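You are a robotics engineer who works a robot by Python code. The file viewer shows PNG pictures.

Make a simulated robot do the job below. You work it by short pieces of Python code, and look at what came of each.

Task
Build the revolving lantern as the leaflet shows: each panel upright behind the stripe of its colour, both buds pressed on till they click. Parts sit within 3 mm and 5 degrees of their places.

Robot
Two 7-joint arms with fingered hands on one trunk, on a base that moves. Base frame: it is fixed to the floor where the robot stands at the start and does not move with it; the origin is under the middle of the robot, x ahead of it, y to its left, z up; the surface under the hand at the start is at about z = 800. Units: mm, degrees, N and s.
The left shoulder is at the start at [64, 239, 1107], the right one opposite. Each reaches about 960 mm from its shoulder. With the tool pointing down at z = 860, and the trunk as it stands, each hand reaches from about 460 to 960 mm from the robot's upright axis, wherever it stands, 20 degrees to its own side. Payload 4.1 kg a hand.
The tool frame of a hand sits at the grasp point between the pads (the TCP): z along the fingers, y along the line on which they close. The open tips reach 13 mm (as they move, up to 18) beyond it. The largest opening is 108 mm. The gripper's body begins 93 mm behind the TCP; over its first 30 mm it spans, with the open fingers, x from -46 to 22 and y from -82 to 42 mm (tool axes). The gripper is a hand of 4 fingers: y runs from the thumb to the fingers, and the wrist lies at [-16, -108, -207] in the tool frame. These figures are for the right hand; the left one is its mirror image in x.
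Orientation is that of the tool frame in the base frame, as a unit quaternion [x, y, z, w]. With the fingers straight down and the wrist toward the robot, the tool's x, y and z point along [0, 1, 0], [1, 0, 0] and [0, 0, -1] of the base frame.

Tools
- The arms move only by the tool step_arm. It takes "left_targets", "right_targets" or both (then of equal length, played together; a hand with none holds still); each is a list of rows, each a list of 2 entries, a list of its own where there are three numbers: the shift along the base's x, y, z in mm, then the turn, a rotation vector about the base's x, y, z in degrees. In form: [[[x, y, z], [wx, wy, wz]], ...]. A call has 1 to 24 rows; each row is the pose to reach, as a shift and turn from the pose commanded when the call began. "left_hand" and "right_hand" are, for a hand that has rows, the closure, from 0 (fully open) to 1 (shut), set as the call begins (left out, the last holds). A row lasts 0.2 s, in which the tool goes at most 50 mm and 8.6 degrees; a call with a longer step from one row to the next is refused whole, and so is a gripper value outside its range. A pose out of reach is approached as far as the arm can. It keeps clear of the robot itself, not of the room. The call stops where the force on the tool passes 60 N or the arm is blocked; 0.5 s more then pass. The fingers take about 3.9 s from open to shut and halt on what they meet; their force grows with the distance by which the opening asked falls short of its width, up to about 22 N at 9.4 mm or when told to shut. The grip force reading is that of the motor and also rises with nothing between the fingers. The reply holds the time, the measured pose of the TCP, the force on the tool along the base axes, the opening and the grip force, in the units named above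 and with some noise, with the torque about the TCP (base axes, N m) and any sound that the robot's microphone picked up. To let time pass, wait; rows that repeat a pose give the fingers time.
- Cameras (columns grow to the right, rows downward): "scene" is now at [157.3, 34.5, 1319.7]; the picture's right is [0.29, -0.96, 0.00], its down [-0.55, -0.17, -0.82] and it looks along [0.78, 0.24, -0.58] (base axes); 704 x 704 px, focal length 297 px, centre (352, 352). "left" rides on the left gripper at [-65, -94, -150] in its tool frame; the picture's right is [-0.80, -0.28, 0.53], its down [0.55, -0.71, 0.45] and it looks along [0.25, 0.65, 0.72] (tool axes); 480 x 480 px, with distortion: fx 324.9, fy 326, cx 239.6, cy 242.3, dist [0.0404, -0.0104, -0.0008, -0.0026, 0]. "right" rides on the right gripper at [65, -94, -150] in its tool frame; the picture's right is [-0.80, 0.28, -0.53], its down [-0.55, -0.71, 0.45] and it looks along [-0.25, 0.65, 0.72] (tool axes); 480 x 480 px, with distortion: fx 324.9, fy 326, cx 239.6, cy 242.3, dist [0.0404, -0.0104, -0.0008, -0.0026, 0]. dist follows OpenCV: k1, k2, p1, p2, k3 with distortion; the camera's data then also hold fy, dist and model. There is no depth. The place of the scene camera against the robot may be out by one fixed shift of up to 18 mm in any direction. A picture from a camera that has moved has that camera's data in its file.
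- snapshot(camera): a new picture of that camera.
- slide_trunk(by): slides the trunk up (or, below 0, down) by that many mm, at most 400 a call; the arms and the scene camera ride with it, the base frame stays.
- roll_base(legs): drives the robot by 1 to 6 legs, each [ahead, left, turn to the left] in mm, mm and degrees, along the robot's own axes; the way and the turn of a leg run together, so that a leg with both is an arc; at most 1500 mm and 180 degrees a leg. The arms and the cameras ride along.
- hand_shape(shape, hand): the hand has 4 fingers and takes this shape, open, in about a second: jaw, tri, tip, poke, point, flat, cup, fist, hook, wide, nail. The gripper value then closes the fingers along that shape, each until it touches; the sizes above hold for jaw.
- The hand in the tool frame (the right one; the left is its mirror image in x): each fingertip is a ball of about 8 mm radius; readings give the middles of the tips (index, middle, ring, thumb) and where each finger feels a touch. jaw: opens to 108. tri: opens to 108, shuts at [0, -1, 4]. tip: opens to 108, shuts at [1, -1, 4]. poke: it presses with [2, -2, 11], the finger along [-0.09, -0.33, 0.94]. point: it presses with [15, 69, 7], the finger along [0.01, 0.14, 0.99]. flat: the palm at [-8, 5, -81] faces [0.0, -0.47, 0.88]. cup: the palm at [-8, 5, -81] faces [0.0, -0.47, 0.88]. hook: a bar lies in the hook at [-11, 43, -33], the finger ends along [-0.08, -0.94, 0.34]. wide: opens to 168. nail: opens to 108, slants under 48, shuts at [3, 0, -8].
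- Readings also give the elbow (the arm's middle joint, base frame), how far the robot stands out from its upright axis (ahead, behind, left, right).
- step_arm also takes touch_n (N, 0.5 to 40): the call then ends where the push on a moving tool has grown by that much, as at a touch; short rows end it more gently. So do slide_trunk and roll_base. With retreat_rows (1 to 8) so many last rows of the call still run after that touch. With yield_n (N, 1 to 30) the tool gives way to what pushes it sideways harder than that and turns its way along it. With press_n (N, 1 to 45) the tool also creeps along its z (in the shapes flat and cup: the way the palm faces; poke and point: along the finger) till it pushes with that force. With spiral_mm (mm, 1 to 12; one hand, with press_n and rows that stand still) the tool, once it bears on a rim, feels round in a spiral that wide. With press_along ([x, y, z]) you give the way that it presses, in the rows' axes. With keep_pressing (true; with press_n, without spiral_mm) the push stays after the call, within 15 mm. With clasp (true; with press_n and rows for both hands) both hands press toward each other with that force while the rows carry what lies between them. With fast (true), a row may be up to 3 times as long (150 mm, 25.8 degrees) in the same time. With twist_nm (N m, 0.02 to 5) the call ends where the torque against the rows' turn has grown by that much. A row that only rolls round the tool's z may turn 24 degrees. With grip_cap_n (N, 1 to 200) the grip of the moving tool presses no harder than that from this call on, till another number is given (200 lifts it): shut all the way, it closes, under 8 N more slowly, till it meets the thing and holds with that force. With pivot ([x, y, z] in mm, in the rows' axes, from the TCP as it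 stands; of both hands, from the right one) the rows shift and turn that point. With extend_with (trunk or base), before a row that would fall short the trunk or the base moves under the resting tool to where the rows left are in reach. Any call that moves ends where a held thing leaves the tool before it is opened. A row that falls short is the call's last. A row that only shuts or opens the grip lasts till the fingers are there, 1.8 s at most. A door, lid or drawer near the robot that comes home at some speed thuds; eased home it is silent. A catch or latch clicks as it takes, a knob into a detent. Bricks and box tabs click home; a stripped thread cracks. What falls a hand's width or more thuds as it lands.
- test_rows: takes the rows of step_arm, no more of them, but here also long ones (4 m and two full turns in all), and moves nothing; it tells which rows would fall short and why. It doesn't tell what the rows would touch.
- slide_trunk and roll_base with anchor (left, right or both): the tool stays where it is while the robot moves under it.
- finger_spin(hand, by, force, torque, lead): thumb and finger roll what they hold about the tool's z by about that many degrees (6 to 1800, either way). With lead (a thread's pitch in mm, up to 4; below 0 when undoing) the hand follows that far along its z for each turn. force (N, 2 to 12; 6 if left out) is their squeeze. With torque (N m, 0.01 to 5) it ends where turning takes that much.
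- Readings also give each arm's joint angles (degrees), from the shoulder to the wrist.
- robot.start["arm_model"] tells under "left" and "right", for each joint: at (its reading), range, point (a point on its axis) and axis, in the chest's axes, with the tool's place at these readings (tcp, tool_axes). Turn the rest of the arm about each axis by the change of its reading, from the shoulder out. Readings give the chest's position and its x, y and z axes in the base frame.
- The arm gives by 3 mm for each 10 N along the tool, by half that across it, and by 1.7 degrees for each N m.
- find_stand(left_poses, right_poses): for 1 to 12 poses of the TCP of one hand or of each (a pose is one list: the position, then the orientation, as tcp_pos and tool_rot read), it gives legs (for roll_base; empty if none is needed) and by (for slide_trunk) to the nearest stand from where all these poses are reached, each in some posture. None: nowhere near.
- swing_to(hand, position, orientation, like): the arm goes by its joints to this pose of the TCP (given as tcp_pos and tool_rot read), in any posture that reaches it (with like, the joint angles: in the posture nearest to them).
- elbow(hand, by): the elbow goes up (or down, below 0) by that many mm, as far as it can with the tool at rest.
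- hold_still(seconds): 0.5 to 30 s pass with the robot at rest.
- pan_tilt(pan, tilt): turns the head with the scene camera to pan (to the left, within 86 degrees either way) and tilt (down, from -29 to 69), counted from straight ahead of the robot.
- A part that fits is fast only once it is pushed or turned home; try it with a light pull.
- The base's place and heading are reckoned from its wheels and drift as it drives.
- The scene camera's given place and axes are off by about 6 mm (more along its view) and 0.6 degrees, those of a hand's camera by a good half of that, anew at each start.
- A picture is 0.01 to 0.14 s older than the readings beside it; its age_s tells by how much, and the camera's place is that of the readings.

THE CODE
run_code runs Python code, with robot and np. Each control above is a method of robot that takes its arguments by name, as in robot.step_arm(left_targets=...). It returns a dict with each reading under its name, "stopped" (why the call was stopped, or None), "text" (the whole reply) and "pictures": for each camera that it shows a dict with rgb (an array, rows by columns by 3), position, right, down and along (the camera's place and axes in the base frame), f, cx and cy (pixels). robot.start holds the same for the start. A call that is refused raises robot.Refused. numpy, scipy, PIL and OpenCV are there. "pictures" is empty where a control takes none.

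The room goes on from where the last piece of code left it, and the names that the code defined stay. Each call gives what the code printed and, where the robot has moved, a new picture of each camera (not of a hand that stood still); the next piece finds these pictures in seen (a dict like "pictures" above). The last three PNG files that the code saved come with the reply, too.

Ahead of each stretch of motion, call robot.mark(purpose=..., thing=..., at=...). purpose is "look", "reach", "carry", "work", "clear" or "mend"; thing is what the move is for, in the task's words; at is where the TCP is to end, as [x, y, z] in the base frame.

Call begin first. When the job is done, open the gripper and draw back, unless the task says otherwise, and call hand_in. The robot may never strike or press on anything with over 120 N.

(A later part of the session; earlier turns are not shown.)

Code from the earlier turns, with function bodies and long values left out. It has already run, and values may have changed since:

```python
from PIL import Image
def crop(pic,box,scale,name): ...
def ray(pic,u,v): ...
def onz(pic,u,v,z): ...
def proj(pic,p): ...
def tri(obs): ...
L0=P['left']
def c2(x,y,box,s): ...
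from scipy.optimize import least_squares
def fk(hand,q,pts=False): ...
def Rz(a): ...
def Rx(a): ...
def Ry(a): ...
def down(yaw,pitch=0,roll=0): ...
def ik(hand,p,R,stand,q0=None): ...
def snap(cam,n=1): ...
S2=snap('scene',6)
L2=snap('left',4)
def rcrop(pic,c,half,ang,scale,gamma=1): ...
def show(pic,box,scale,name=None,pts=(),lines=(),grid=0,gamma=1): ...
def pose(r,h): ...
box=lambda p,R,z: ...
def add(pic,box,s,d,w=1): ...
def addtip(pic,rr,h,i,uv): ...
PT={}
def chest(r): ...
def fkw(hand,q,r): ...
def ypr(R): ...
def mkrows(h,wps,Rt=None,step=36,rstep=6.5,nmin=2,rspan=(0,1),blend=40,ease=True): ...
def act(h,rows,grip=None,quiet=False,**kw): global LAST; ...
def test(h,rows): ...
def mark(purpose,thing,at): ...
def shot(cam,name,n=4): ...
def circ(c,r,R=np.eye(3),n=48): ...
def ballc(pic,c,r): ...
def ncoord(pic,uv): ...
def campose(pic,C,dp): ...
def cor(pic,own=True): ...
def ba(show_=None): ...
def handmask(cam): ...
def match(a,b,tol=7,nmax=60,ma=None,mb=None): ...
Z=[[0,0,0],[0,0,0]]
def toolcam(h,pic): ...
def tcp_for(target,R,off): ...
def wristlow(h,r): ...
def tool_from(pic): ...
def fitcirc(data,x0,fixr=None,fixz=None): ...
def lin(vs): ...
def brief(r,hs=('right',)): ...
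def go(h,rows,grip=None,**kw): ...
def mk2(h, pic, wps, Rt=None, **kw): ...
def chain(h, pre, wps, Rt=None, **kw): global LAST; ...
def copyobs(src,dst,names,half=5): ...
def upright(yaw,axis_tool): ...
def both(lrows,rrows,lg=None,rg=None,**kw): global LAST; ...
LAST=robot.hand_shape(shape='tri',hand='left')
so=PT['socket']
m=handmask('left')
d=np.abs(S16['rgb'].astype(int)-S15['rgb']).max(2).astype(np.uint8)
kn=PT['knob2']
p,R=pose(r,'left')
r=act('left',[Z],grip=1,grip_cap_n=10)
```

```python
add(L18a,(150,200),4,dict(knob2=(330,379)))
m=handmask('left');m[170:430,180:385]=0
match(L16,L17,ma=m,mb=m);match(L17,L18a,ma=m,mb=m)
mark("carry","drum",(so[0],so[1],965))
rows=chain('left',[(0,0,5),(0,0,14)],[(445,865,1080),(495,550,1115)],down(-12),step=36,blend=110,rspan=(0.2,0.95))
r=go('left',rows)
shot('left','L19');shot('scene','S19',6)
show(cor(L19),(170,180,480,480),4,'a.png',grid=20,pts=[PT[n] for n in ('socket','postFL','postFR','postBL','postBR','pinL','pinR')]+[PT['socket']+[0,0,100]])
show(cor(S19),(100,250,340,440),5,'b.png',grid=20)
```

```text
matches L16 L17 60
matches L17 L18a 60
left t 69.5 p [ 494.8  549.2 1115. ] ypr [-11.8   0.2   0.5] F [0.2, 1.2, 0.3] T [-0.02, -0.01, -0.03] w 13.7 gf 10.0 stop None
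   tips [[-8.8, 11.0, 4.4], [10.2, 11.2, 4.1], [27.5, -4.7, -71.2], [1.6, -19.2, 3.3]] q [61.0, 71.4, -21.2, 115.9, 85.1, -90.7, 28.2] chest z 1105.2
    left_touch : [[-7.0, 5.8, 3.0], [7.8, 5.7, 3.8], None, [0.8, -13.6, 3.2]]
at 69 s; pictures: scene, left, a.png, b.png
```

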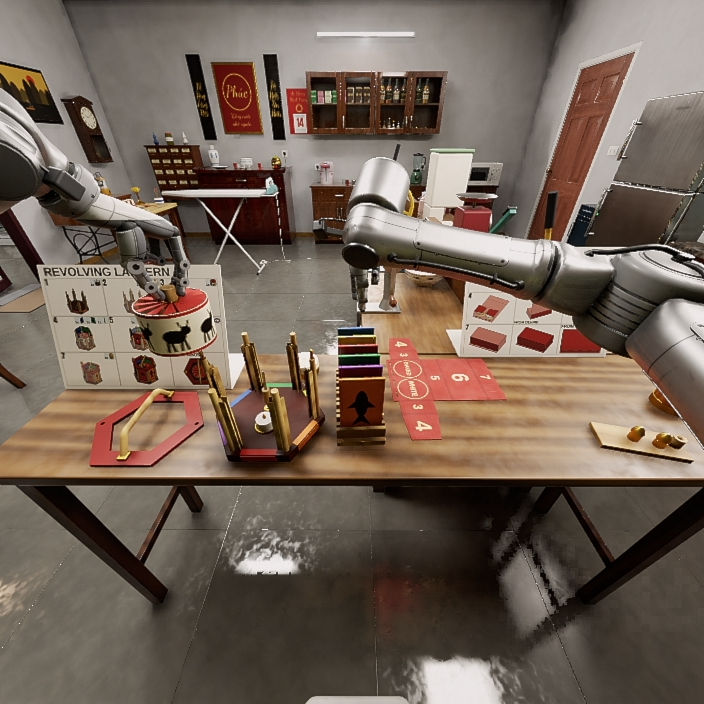

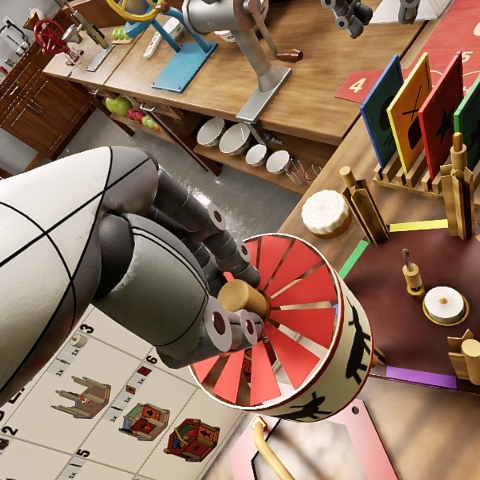

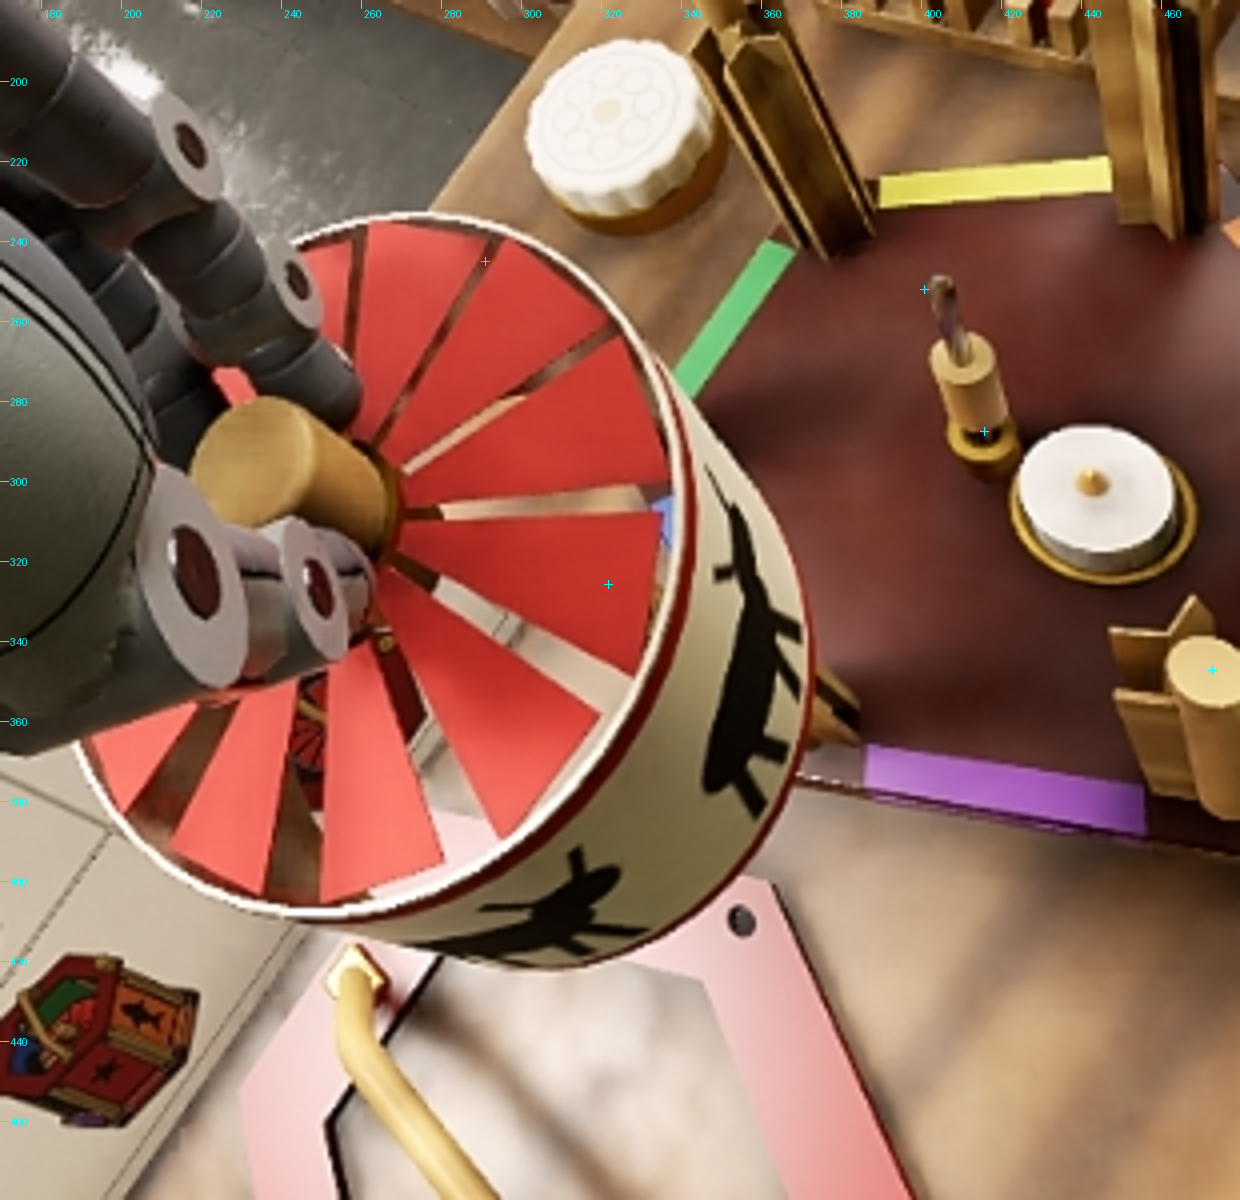

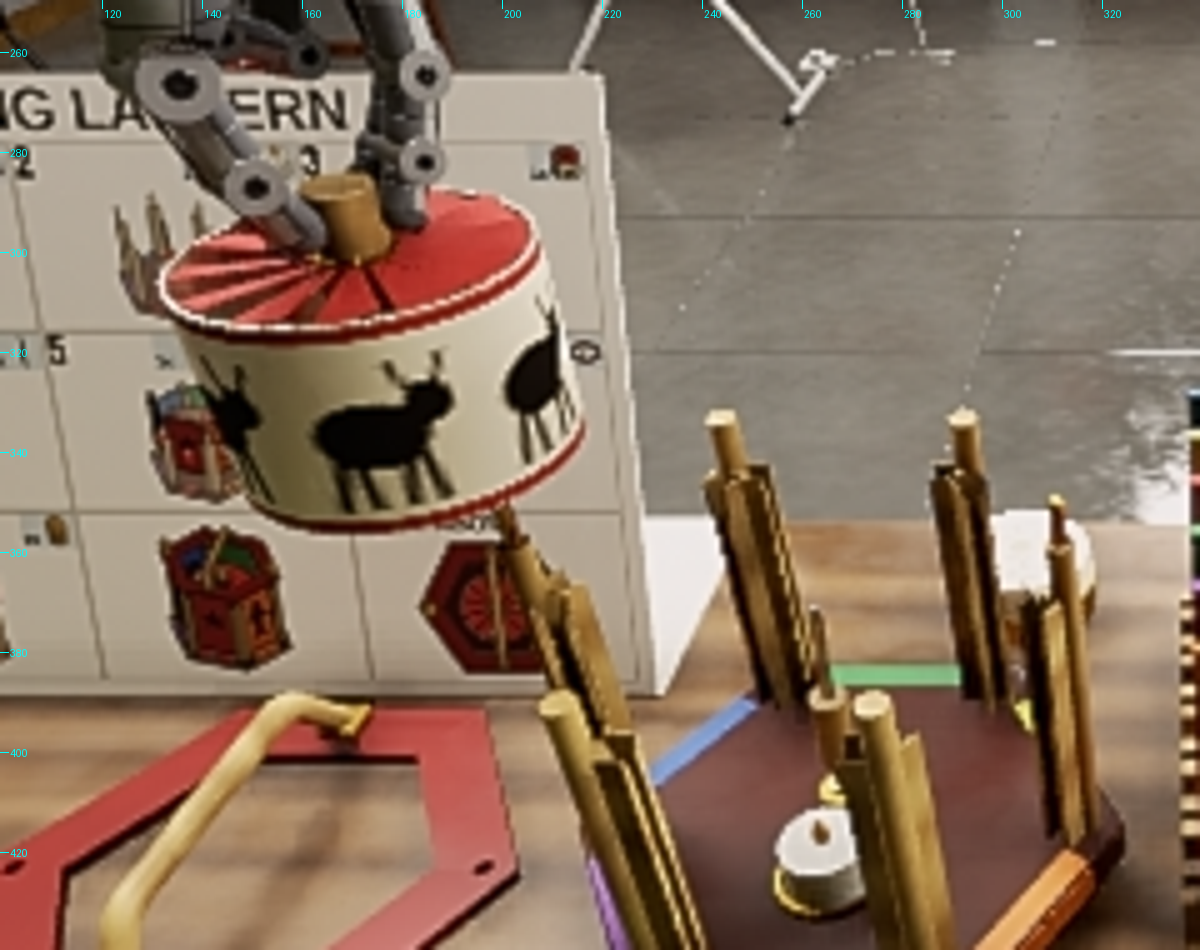

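```python
add(L19,(170,180),4,dict(ntip=(941,282),nsleeve=(962,358),socket=(982,432),postFL=(1210,671),holeR=(741,920),yelB=(878,209),purB=(866,743),k19=(251,462)))
add(L19,(0,0),1,dict(postBR=(345,171),pinR=(457.5,135.5)),.6)
add(S19,(100,250),5,dict(ntip=(814,607),nsleeve=(827,698),k19=(336,184)))
copyobs(S2,S19,['postFL','postFR','postBR','postBL','pinR','holeR','trayFL','blueTL','blueTR'])
m=handmask('left');m[225:430,180:380]=0
match(L0,L19,mb=m)
ek=ba(['ntip','nsleeve','socket','postFL','postBR','pinR','k19','knob2'])
from scipy.ndimage import map_coordinates, gaussian_filter
def ridgefit(pic,model,x0,img,search=4,its=3,prior=None,mask=None,thr=0):
    x=np.array(x0,float)
    for it in range(its):
        uv=proj(pic,model(x));t=np.gradient(uv,axis=0);n=np.c_[-t[:,1],t[:,0]];n/=np.linalg.norm(n,axis=1)[:,None]
        s=np.arange(-search,search+.01,.25);P_=uv[:,None]+s[None,:,None]*n[:,None]
        v=map_coordinates(img,[P_[...,1],P_[...,0]],order=3,mode='nearest');k=v.argmax(1)
        ok=(k>1)&(k<len(s)-2)&(v.max(1)-np.median(v,1)>thr)
        if mask is not None: ok&=mask[np.clip(uv[:,1].astype(int),0,mask.shape[0]-1),np.clip(uv[:,0].astype(int),0,mask.shape[1]-1)]>0
        Q=P_[np.arange(len(k)),k]
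        f=lambda x:np.r_[((proj(pic,model(x))-Q)*n).sum(1)[ok],prior(x) if prior else []]
        so_=least_squares(f,x,loss='soft_l1',f_scale=.4);x=so_.x;search=max(2,search*.7)
    return x,ok.sum(),np.median(np.abs(so_.fun))
tc=toolcam('left',L19);print('toolcam',tc['position'])
mk=np.full((480,480),255,np.uint8);mk[230:375,:245]=0
for pic,kuv in [(L18a,c2(330,379,(150,200),4)),(L19,c2(251,462,(170,180),4))]:
    img=gaussian_filter(pic['rgb'][...,2].astype(float),.6)
    Rm=lambda x:Rx(x[3])@Ry(x[4])
    x,n_,e=ridgefit(tc,lambda x:circ(x[:3],54.7,Rm(x),120),[0,-2,17.5,0,0],img,6,prior=lambda x:3*(proj(tc,x[:3]+Rm(x)@[0,0,-23.5])-kuv),mask=mk,thr=25)
    print(pic['name'],x,n_,e)
drum=x
p,R=tool_from(L19);print(p,ypr(R),'knob in tool',R.T@(PT['k19']-p))
```

```text
copied 7
matches L0 L19 60
{'scene': [-3.59, 0.84, 2.9, 0.17, 0.04, 0.09], 'left': [1.24, 5.64, -7.4, -0.06, 0.33, 0.01], 'right': [3.41, -0.18, -4.14, -0.12, 0.15, -0.0], 'shift': [-7.86, 5.21, -7.37], 'odo': [-0.11, -0.05, 0.04]} med px 0.12
  L17 [0.01, 0.33, 0.51, -0.04, 0.01, 0.01]
  L18a [-0.14, -0.35, -0.19, 0.08, -0.08, 0.03]
  L19 [-0.21, -0.17, 0.55, 0.01, -0.04, -0.13]
  S19 [0.01, 0.05, -0.02, -0.0, -0.01, 0.01]
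ntip [523.6 429.  946.5] [0.3 0.4]
nsleeve [524.2 431.1 899.6] [0.2 0.4]
socket [524.1 433.9 847.4] [0.2 0.4 0.1 0.3 0.1 0.1]
postFL [424.8 462.7 976.8] [0.3 0.6 0.3 0.2 0.4 0.2 0.8 0.2 0.2 0.3 0.3 0.1]
postBR [623.  405.8 977.7] [0.1 0.2 0.1 0.3 0.1 0.2 0.2 0.9 0.3]
pinR [549.1 333.9 996.8] [0.9 0.8 0.3 0.8 0.5 0.4 0.3 0.4 1.2 0.3]
k19 [ 493.6  549.3 1120.9] [0.1 0.1]
knob2 [451.5 868.9 898. ] [0.  0.1 0.2 0.1]
toolcam [ -66.4 -102.9 -152.8]
L18a [ 0.4 -0.1 18.  -0.2  0.1] 77 0.08147289529539202
L19 [ 0.6 -2.3 17.3  1.4  1.7] 71 0.10586191815816859
[ 495.5  549.4 1114.5] [-11.9   0.2   0.3] knob in tool [-0.5 -1.9 -6.5]
at 69 s; pictures: none, as the robot has not moved
```

```python
dc=drum[:3].copy();dax=Rx(drum[3])@Ry(drum[4])@[0,0,1]
Rd=upright(-21,dax);nt=PT['ntip'];so=PT['socket']
tg=tcp_for((nt[0],nt[1]+1,975),Rd,dc)
r=go('left',mk2('left',L19,[(tg[0],tg[1],1115),tg],Rd,step=22,blend=22,rspan=(0,0.45)))
shot('left','L20');shot('scene','S20',6)
show(cor(L20),(150,60,480,480),3,'a.png',grid=20,pts=[PT[n] for n in ('ntip','postFL','postFR','postBL','postBR','pinL','pinR')])
show(cor(S20),(180,290,340,450),6,'b.png',grid=20,pts=[nt])
```

```text
left t 72.6 p [525.2 430.1 993.8] ypr [-21.   -1.6  -2.1] F [-1.0, 0.2, -0.4] T [-0.03, -0.01, 0.01] w 12.3 gf 10.0 stop None
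   tips [[-8.8, 11.0, 4.4], [10.2, 11.2, 4.1], [27.5, -4.7, -71.2], [1.6, -19.2, 3.3]] q [54.0, 58.7, -31.0, 124.6, 70.9, -81.3, 33.1] chest z 1105.2
    left_touch : [[-7.0, 5.8, 4.2], [6.9, 6.0, 4.4], None, [1.1, -12.4, 2.5]]
at 73 s; pictures: scene, left, a.png, b.png
```

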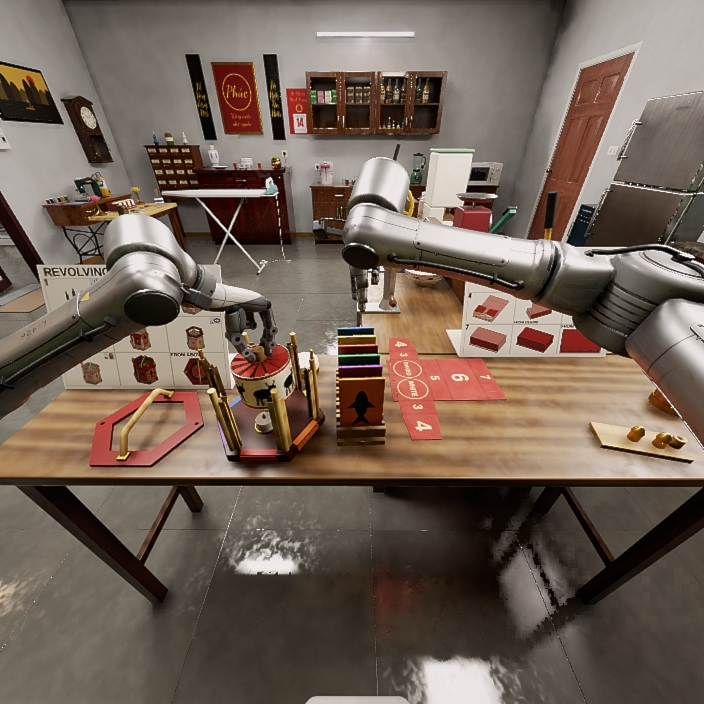

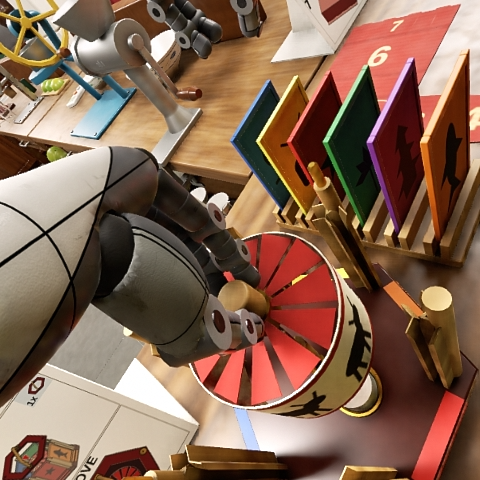

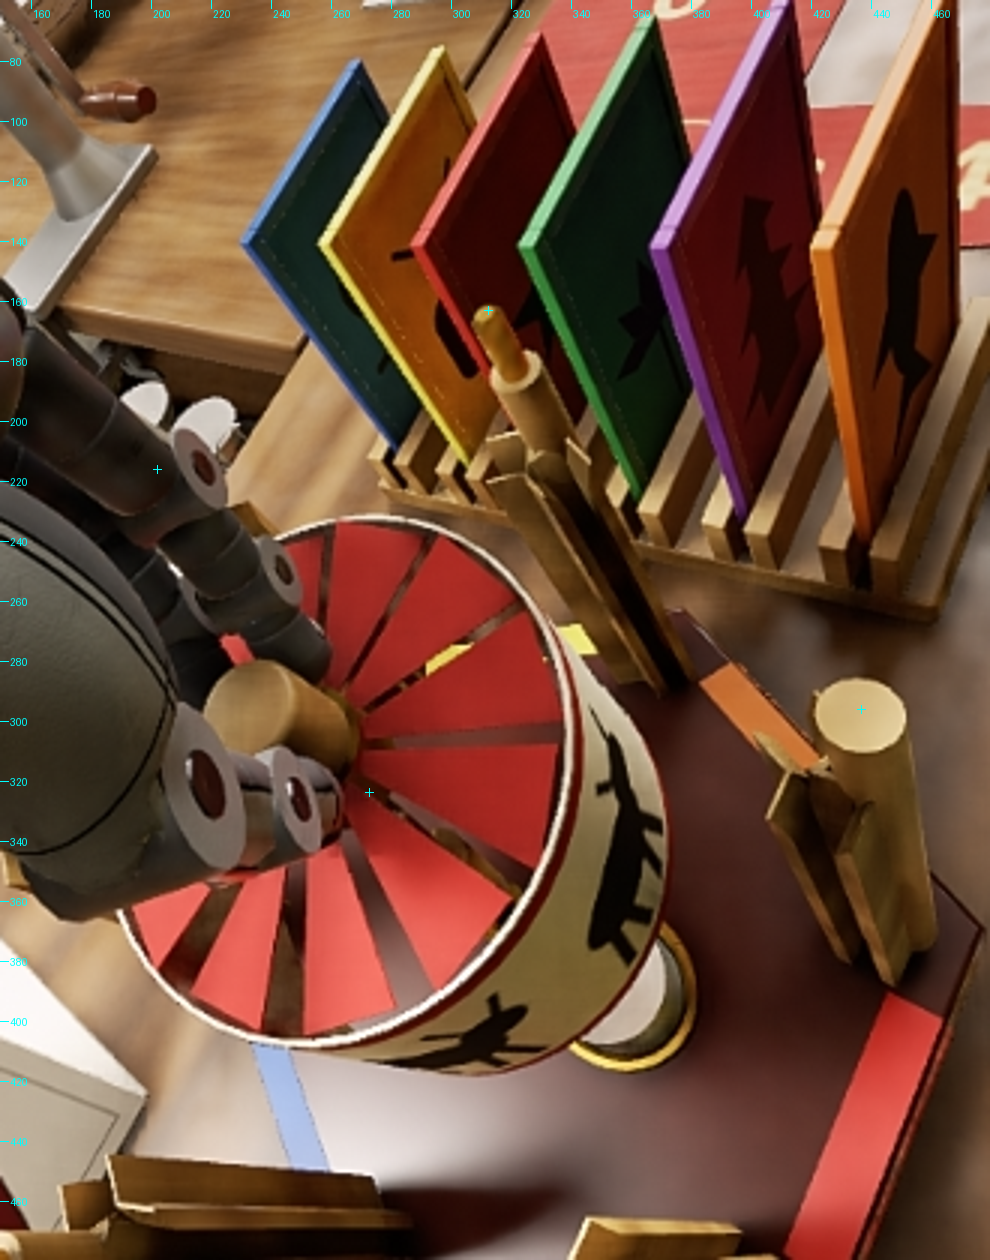

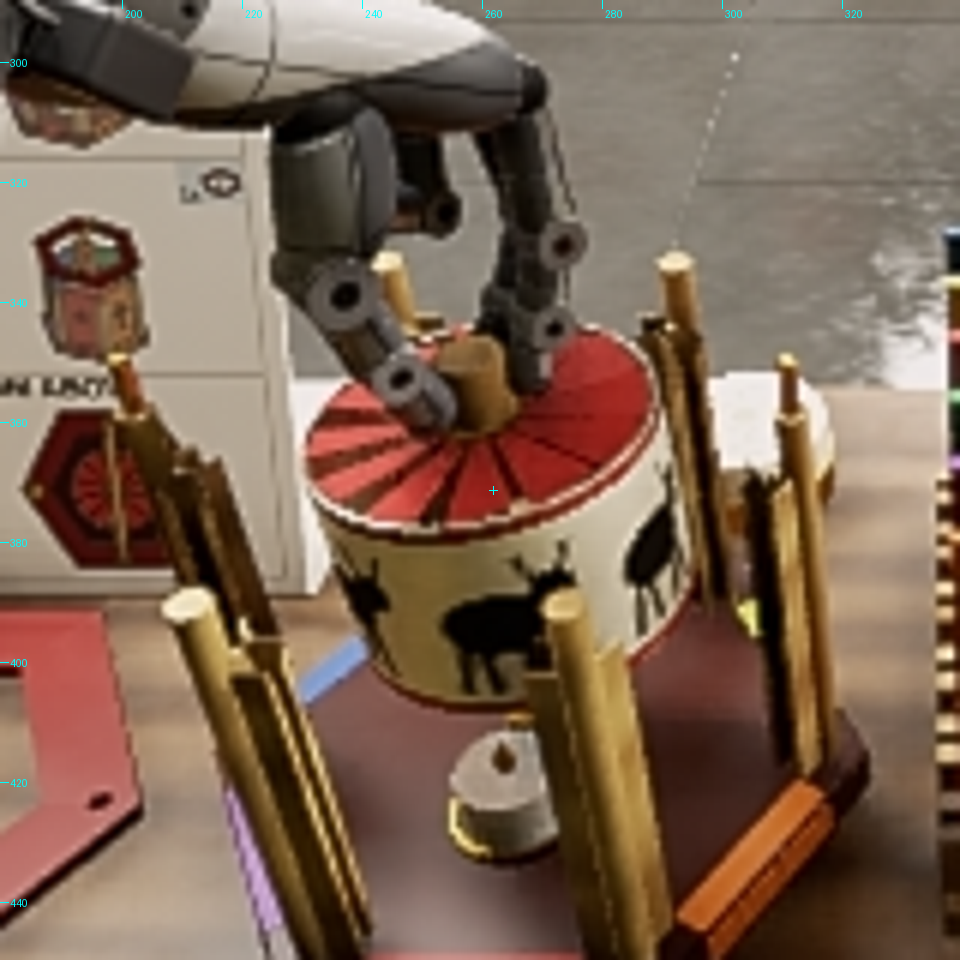

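```python
add(L20,(150,60),3,dict(postFR=(860,715),pinR=(488,316),redB=(889,992),orB=(699,683),blueTL=(245,243),blueTR=(355,60),yellowTL=(324,244),yellowTR=(437,47),redTL=(418,246),redTR=(535,33),greenTL=(526,247),greenTR=(649,16),purpleTL=(659,248),orangeTL=(822,247)))
add(S2,(185,315),6,dict(greenTR=(1170,237),purpleTR=(1185,303),orangeTL=(925,383),orangeTR=(1203,375)))
add(L20,(0,0),1,dict(purpleTR=(411,58.5),orangeTR=(465.5,51)),.6)
m=handmask('left');m[225:430,180:380]=0
match(L19,L20,ma=m,mb=m)
ek=ba(['ntip','socket','postFR','pinR']+[c+s for c in ('blue','yellow','red','green','purple','orange') for s in ('TL','TR')])
p,R=tool_from(L20);c=p+R@dc;nt=PT['ntip'];print(p,ypr(R),'rim centre',c,'axis',100*R@dax)
d=nt-c;dx,dy=d[0],d[1]+.5;print(d)
if np.hypot(dx,dy)<4:
    r=act('left',lin([(dx,dy,-3)]+[(dx,dy,-z) for z in (7,11,14,17,20,22,24,26,28,30,32,34,36,38,40,42,44,46,48)]),touch_n=2.5)
    shot('left','L21');shot('scene','S21',6)
    show(cor(L21),(150,200,400,440),4,'a.png',grid=20)
    show(cor(S21),(180,290,340,450),6,'b.png',grid=20,pts=[nt])
```

```text
matches L19 L20 37
{'scene': [-3.49, 1.03, 2.57, 0.19, 0.04, 0.09], 'left': [1.12, 5.62, -7.27, -0.05, 0.36, 0.01], 'right': [3.45, -0.14, -4.05, -0.11, 0.12, 0.01], 'shift': [-7.65, 5.39, -7.74], 'odo': [-0.17, 0.12, 0.05]} med px 0.12
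  L18a [-0.16, -0.34, -0.19, 0.08, -0.08, 0.03]
  L19 [-0.26, -0.01, 0.4, 0.04, -0.03, -0.16]
  S19 [0.03, 0.05, -0.01, 0.0, -0.02, 0.01]
  L20 [0.22, -0.43, 0.58, -0.11, -0.02, -0.01]
ntip [523.6 429.2 946.4] [0.3 0.4]
socket [524.2 434.1 847.1] [0.3 0.5 0.1 0.3 0.1 0.1]
postFR [449.9 362.3 976.5] [0.2 0.7 0.1 0.4 0.4 0.1 0.1 0.3 0.5]
pinR [549.1 334.  996.7] [0.9 0.7 0.2 0.9 0.3 0.4 0.3 0.4 1.4 0.3 0.2]
blueTL [692.1 325.5 962.9] [0.4 0.4 0.2 0.9 0.1 0.1 0.3 0.1 0.2 0.3]
blueTR [716.2 245.8 963.8] [0.2 0.4 0.1 0.2 0.1 0.1 0.1 0.3]
yellowTL [657.9 315.1 962.9] [0.2 0.2 0.6 0.4 0.1]
yellowTR [681.6 235.2 964.4] [0.2 0.3 0.4 0.6]
redTL [623.5 304.5 962.6] [0.5 0.3 0.2 1.  0.3 0.4]
redTR [647.4 224.4 963.8] [0.4 0.3 0.1 0.3]
greenTL [589.2 293.8 962.9] [0.2 0.3 0.2 0.2 0.4]
greenTR [612.8 214.1 964. ] [0.  0.1]
purpleTL [554.9 282.7 962.2] [0.4 0.2 0.3]
purpleTR [578.6 203.3 963.5] [0.1 0.1]
orangeTL [519.6 272.6 963.5] [0.1 0.3]
orangeTR [544.6 192.3 962.6] [0.4 0.6]
[526.  428.2 994. ] [-21.   -1.8  -2.2] rim centre [524.3 428.8 976.6] axis [   0.3   -1.1 -100. ]
[ -0.7   0.4 -30.2]
left t 75.9 p [523.2 429.8 962.2] ypr [-21.1  -1.8  -2.1] F [-0.2, -0.2, 0.7] T [-0.02, 0.01, 0.02] w 12.4 gf 10.5 stop stopped in row 14 (left hand): the force on the tool changed by as much as was asked; the commanded pose now lies on the row's line, as far along as the tool got
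   tips [[-8.8, 11.0, 4.4], [8.5, 12.0, 4.3], [27.5, -4.7, -71.2], [1.6, -19.2, 3.3]] q [50.4, 58.3, -32.3, 125.3, 67.3, -79.0, 32.6] chest z 1105.2
    left_touch : [[-7.3, 6.1, 3.7], [5.6, 7.3, 5.1], None, [1.0, -12.7, 3.3]]
at 76 s; pictures: scene, left, a.png, b.png
```

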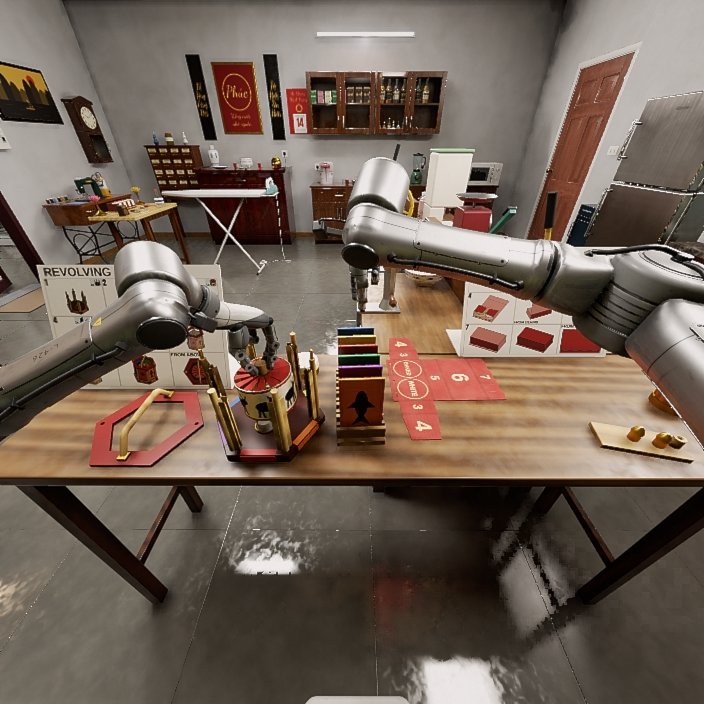

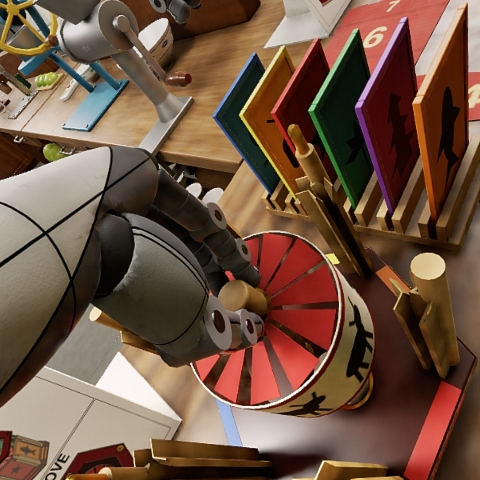

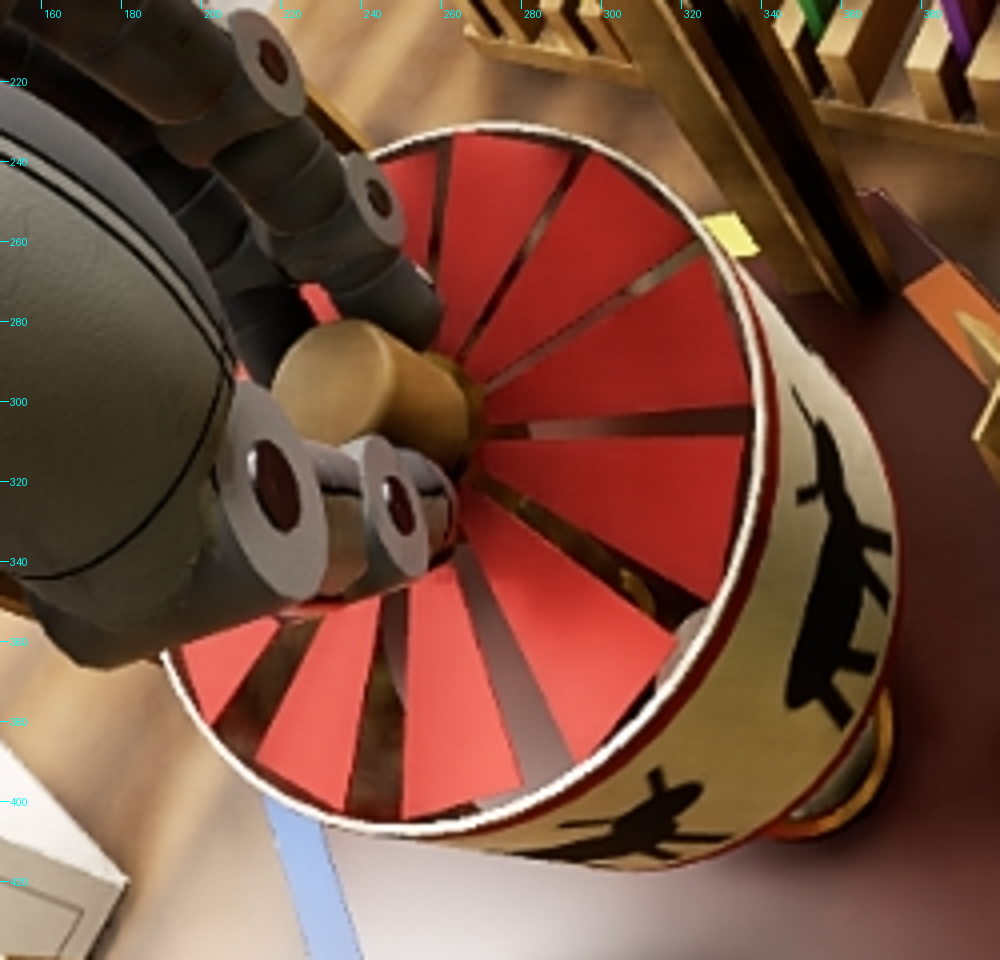

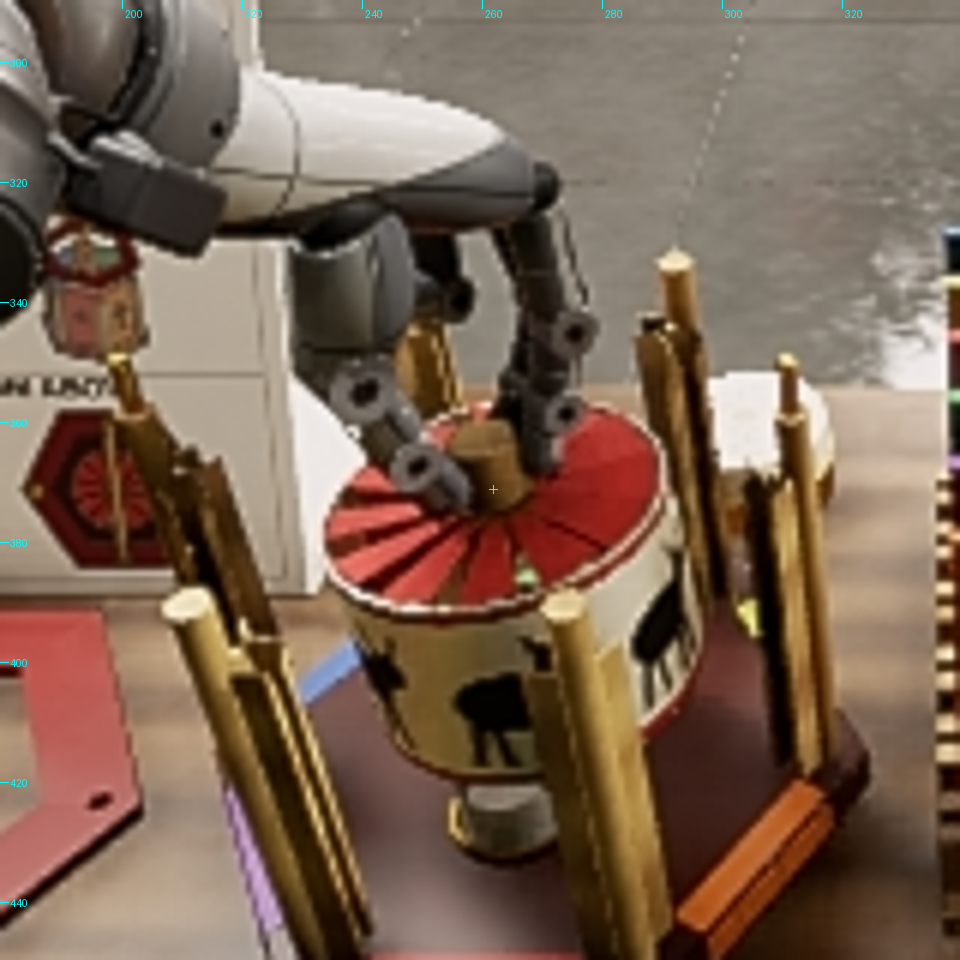

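```python
add(L21,(0,0),1,dict(postFR=(427.6,265.8),pinR=(293.5,129.5)),.5)
match(L20,L21,ma=m,mb=m)
ek=ba(['socket','postFR','pinR'])
def drumfit(pic,kuv):
    tc=toolcam('left',pic);img=gaussian_filter(pic['rgb'][...,2].astype(float),.6);Rm=lambda x:Rx(x[3])@Ry(x[4])
    x,n_,e=ridgefit(tc,lambda x:circ(x[:3],54.7,Rm(x),120),[0,-2,17.5,0,0],img,6,prior=lambda x:3*(proj(tc,x[:3]+Rm(x)@[0,0,-23.5])-kuv),mask=mk,thr=25)
    return x
x=drumfit(L21,c2(334,389,(150,200),4));print(x)
p,R=tool_from(L21);c=p+R@x[:3];print(p,'rim centre',c,'posts centre',np.mean([PT[n] for n in ('postFL','postFR','postBL','postBR','pinL','pinR')],0))
```

```text
matches L20 L21 60
{'scene': [-3.49, 1.07, 2.54, 0.2, 0.04, 0.1], 'left': [1.17, 5.58, -7.13, -0.03, 0.35, 0.01], 'right': [3.44, -0.1, -3.76, -0.1, 0.12, 0.02], 'shift': [-7.59, 5.44, -7.88], 'odo': [-0.13, 0.17, 0.05]} med px 0.12
  L19 [-0.26, 0.06, 0.34, 0.06, -0.02, -0.15]
  S19 [0.03, 0.05, -0.01, 0.0, -0.02, 0.01]
  L20 [0.21, -0.23, 0.58, -0.07, -0.01, -0.0]
  L21 [0.05, -0.6, 0.27, -0.16, -0.09, -0.08]
socket [524.3 434.3 846.8] [0.3 0.5 0.1 0.3 0.1 0.1]
postFR [450.1 362.5 976.3] [0.2 0.7 0.1 0.4 0.4 0.2 0.1 0.3 0.4 0.3]
pinR [549.4 334.2 996.4] [0.8 0.8 0.3 0.9 0.3 0.4 0.3 0.4 1.3 0.3 0.3 1. ]
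[ 0.  -1.7 17.6 -0.2 -0.7]
[524.2 429.4 963.3] rim centre [522.9 429.2 945.6] posts centre [524.2 434.5 983.2]
at 76 s; pictures: none, as the robot has not moved
```

```python
d=np.array([523.6,434.7])-c[:2]
r=act('left',lin([(d[0]*k,d[1]*k,0) for k in (.25,.55,.85,1)]))
shot('left','L22')
mark("clear","drum",(524,435,1040))
r=act('left',[Z],grip=0.66)
shot('left','L23');shot('scene','S23',6)
show(cor(L22),(150,200,400,440),4,'a.png',grid=20)
show(cor(L23),(150,200,400,440),4,'b.png',grid=20)
show(cor(S23),(180,290,340,450),6,'c.png',grid=20,lines=[circ((524.3,434.3,945.6),54.7)])
```

```text
left t 78.0 p [526.3 435.9 962. ] ypr [-21.1  -1.8  -2.1] F [-0.2, 0.3, 1.7] T [-0.01, 0.05, 0.03] w 12.2 gf 10.1 stop None
   tips [[-8.8, 11.0, 4.4], [9.5, 12.0, 4.2], [27.5, -4.7, -71.2], [1.6, -19.2, 3.3]] q [50.2, 58.7, -32.0, 124.7, 67.8, -78.6, 31.6] chest z 1105.3
    left_touch : [[-7.8, 6.2, 4.2], [5.8, 5.8, 4.1], None, [1.5, -13.2, 2.6]]
left t 79.6 p [524.6 435.5 961.5] ypr [-21.   -1.6  -2.1] F [0.4, -0.7, -0.2] T [0.02, 0.0, 0.02] w 35.5 gf 0.0 stop None
   tips [[-8.6, 25.9, 4.1], [9.6, 25.9, 4.2], [26.6, -7.3, -60.0], [1.3, -26.8, 3.2]] q [50.1, 58.7, -32.0, 124.7, 67.7, -78.6, 31.6] chest z 1105.2
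    left_mean force : [0.11, 0.07, 0.61]
    right_mean force : [0.06, 0.15, 0.13]
at 80 s; pictures: scene, left, a.png, b.png, c.png
```

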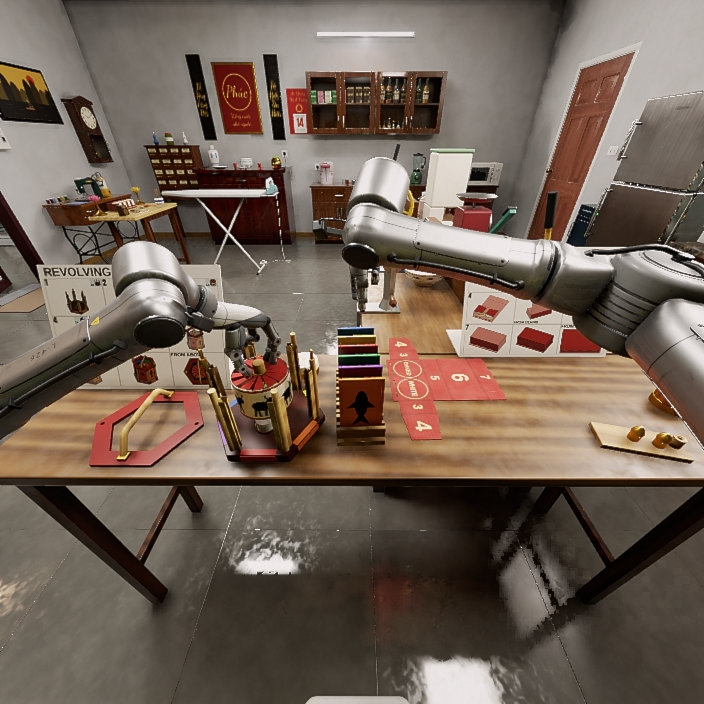

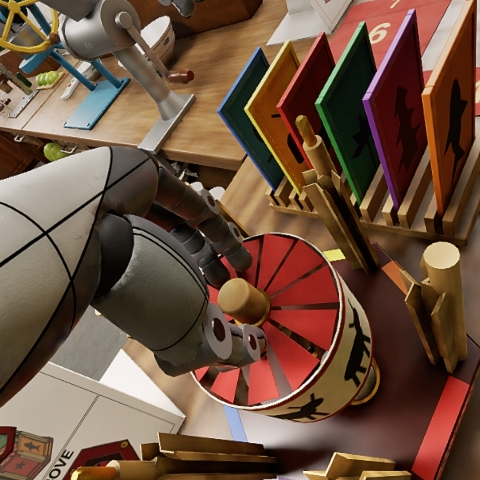

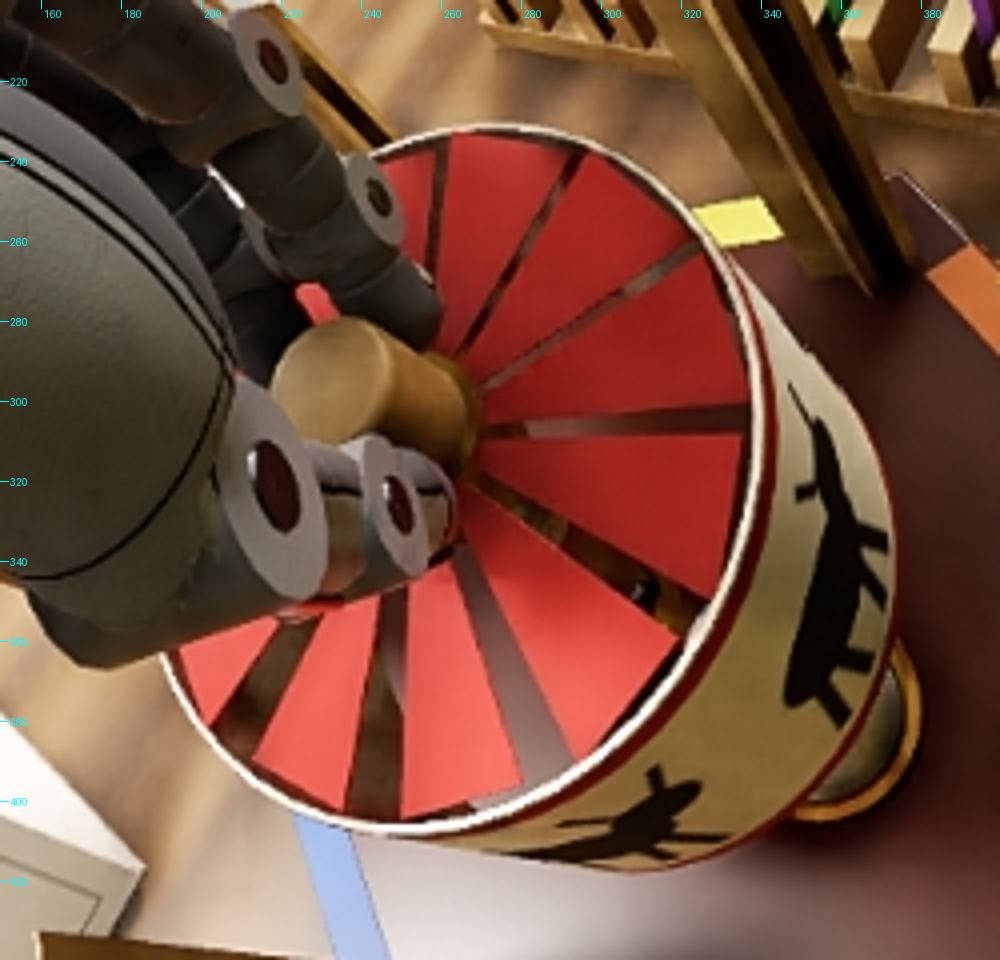

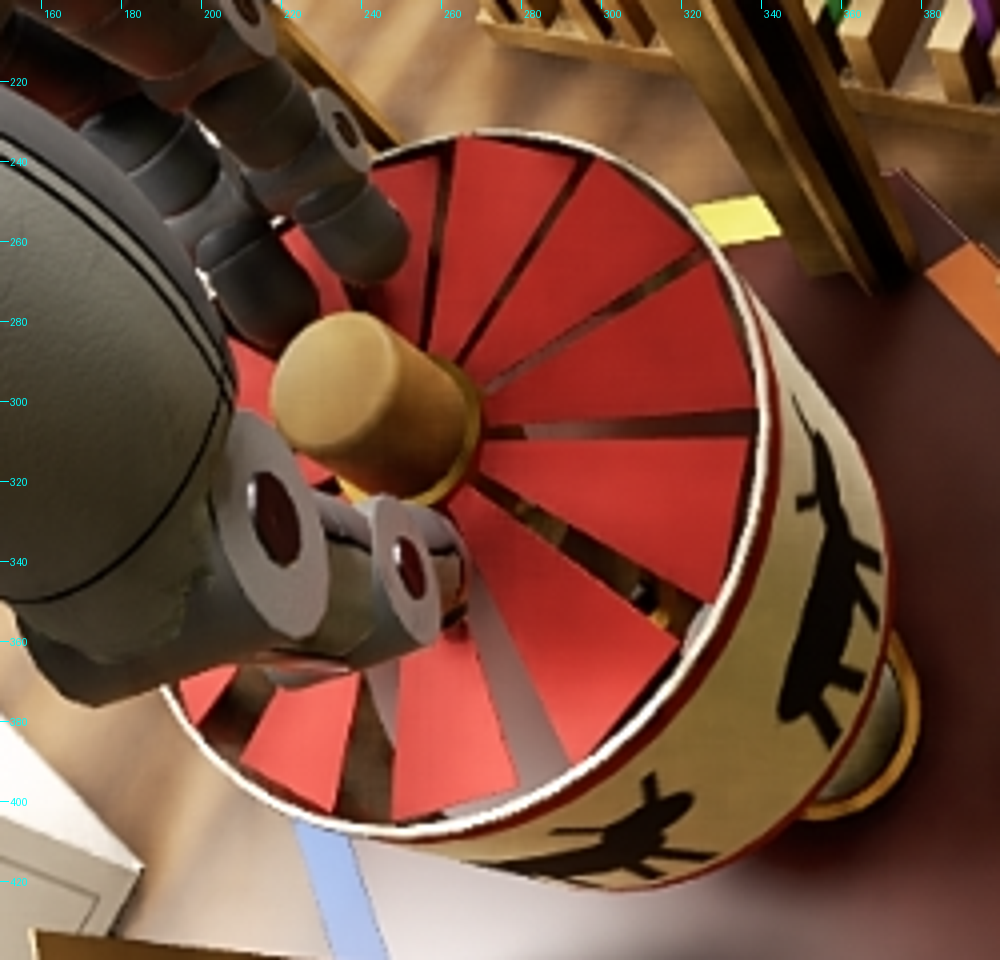

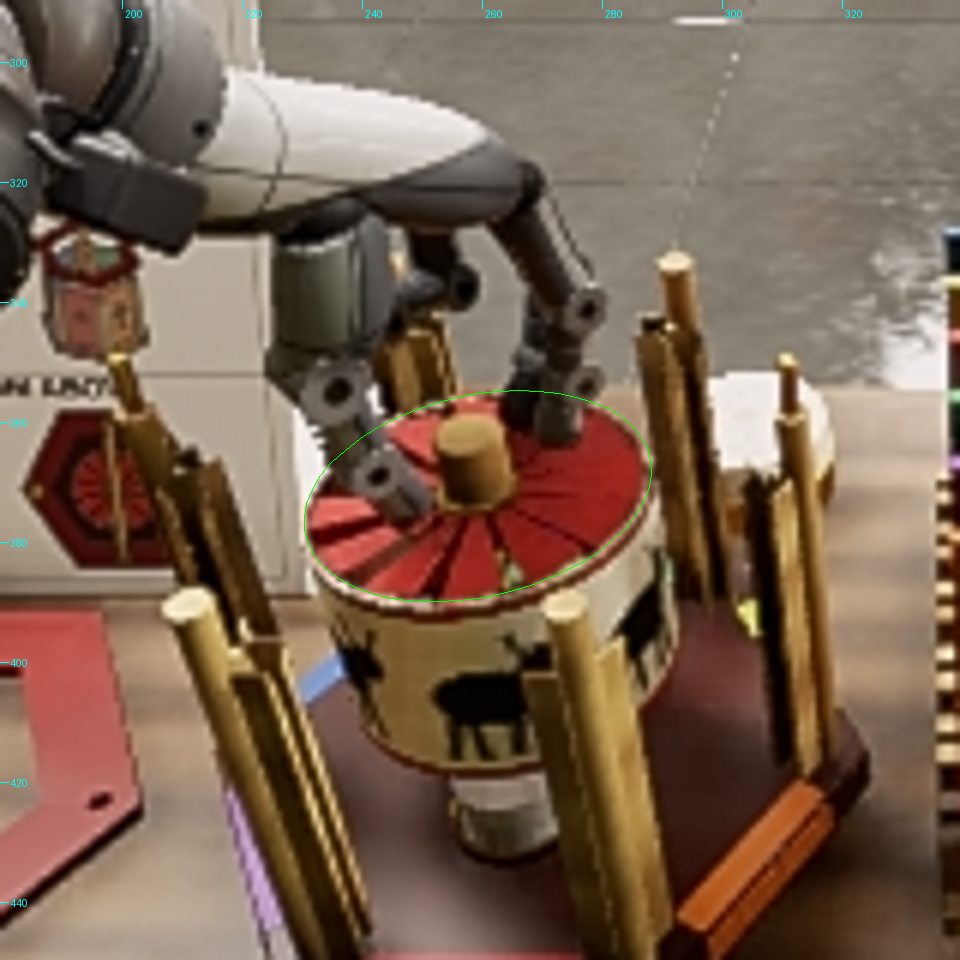

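```python
match(L21,L23,ma=m,mb=m)
copyobs(S2,S23,['postFL','postFR','postBR','pinR','pinL','holeR','trayFL','blueTL','blueTR'])
add(L23,(150,200),4,dict(k23=(336,385)));add(S23,(180,290),6,dict(k23=(470,436)))
ek=ba(['socket','k23'])
x=drumfit(L23,c2(336,385,(150,200),4));print(x)
p,R=tool_from(L23);c=p+R@x[:3];a=R@Rx(x[3])@Ry(x[4])@[0,0,1];print('rim centre',c,'axis',100*a,'tilt',np.degrees(np.arccos(-a[2])))
Rm=R@Rx(x[3])@Ry(x[4])
show(cor(L23),(150,200,400,440),4,'a.png',lines=[circ(c,54.7,Rm),circ(c+71*a,55.3,Rm)])
show(cor(S23),(210,340,310,440),9,'b.png',lines=[circ(c,54.7,Rm),circ(c+71*a,55.3,Rm)])
q=shot('left','L23b');print(np.abs(q['rgb'].astype(int)-L23['rgb'])[225:430,260:380].mean(),np.abs(q['rgb'].astype(int)-L23['rgb'])[:200,260:].mean())
```

```text
matches L21 L23 60
copied 6
{'scene': [-3.5, 1.14, 2.47, 0.21, 0.04, 0.1], 'left': [1.16, 5.57, -7.11, -0.03, 0.35, 0.01], 'right': [3.43, -0.09, -3.68, -0.09, 0.12, 0.03], 'shift': [-7.57, 5.52, -8.02], 'odo': [-0.09, 0.13, 0.05]} med px 0.12
  L20 [0.2, -0.24, 0.55, -0.05, -0.01, 0.02]
  L21 [0.27, -0.83, 0.09, -0.09, -0.04, -0.05]
  L23 [-0.21, 0.08, 0.29, -0.15, -0.07, -0.13]
  S23 [-0.06, 0.11, -0.04, 0.0, 0.0, 0.02]
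socket [524.4 434.4 846.7] [0.3 0.4 0.1 0.3 0.1 0.1]
k23 [524.6 435.  966. ] [0.  0.1]
[-0.1 -2.1 16.5  1.1  2. ]
rim centre [523.9 434.5 945.3] axis [   1.1   -0.9 -100. ] tilt 0.5597811478384053
0.4151084010840108 0.4169469696969697
at 80 s; pictures: a.png, b.png
```

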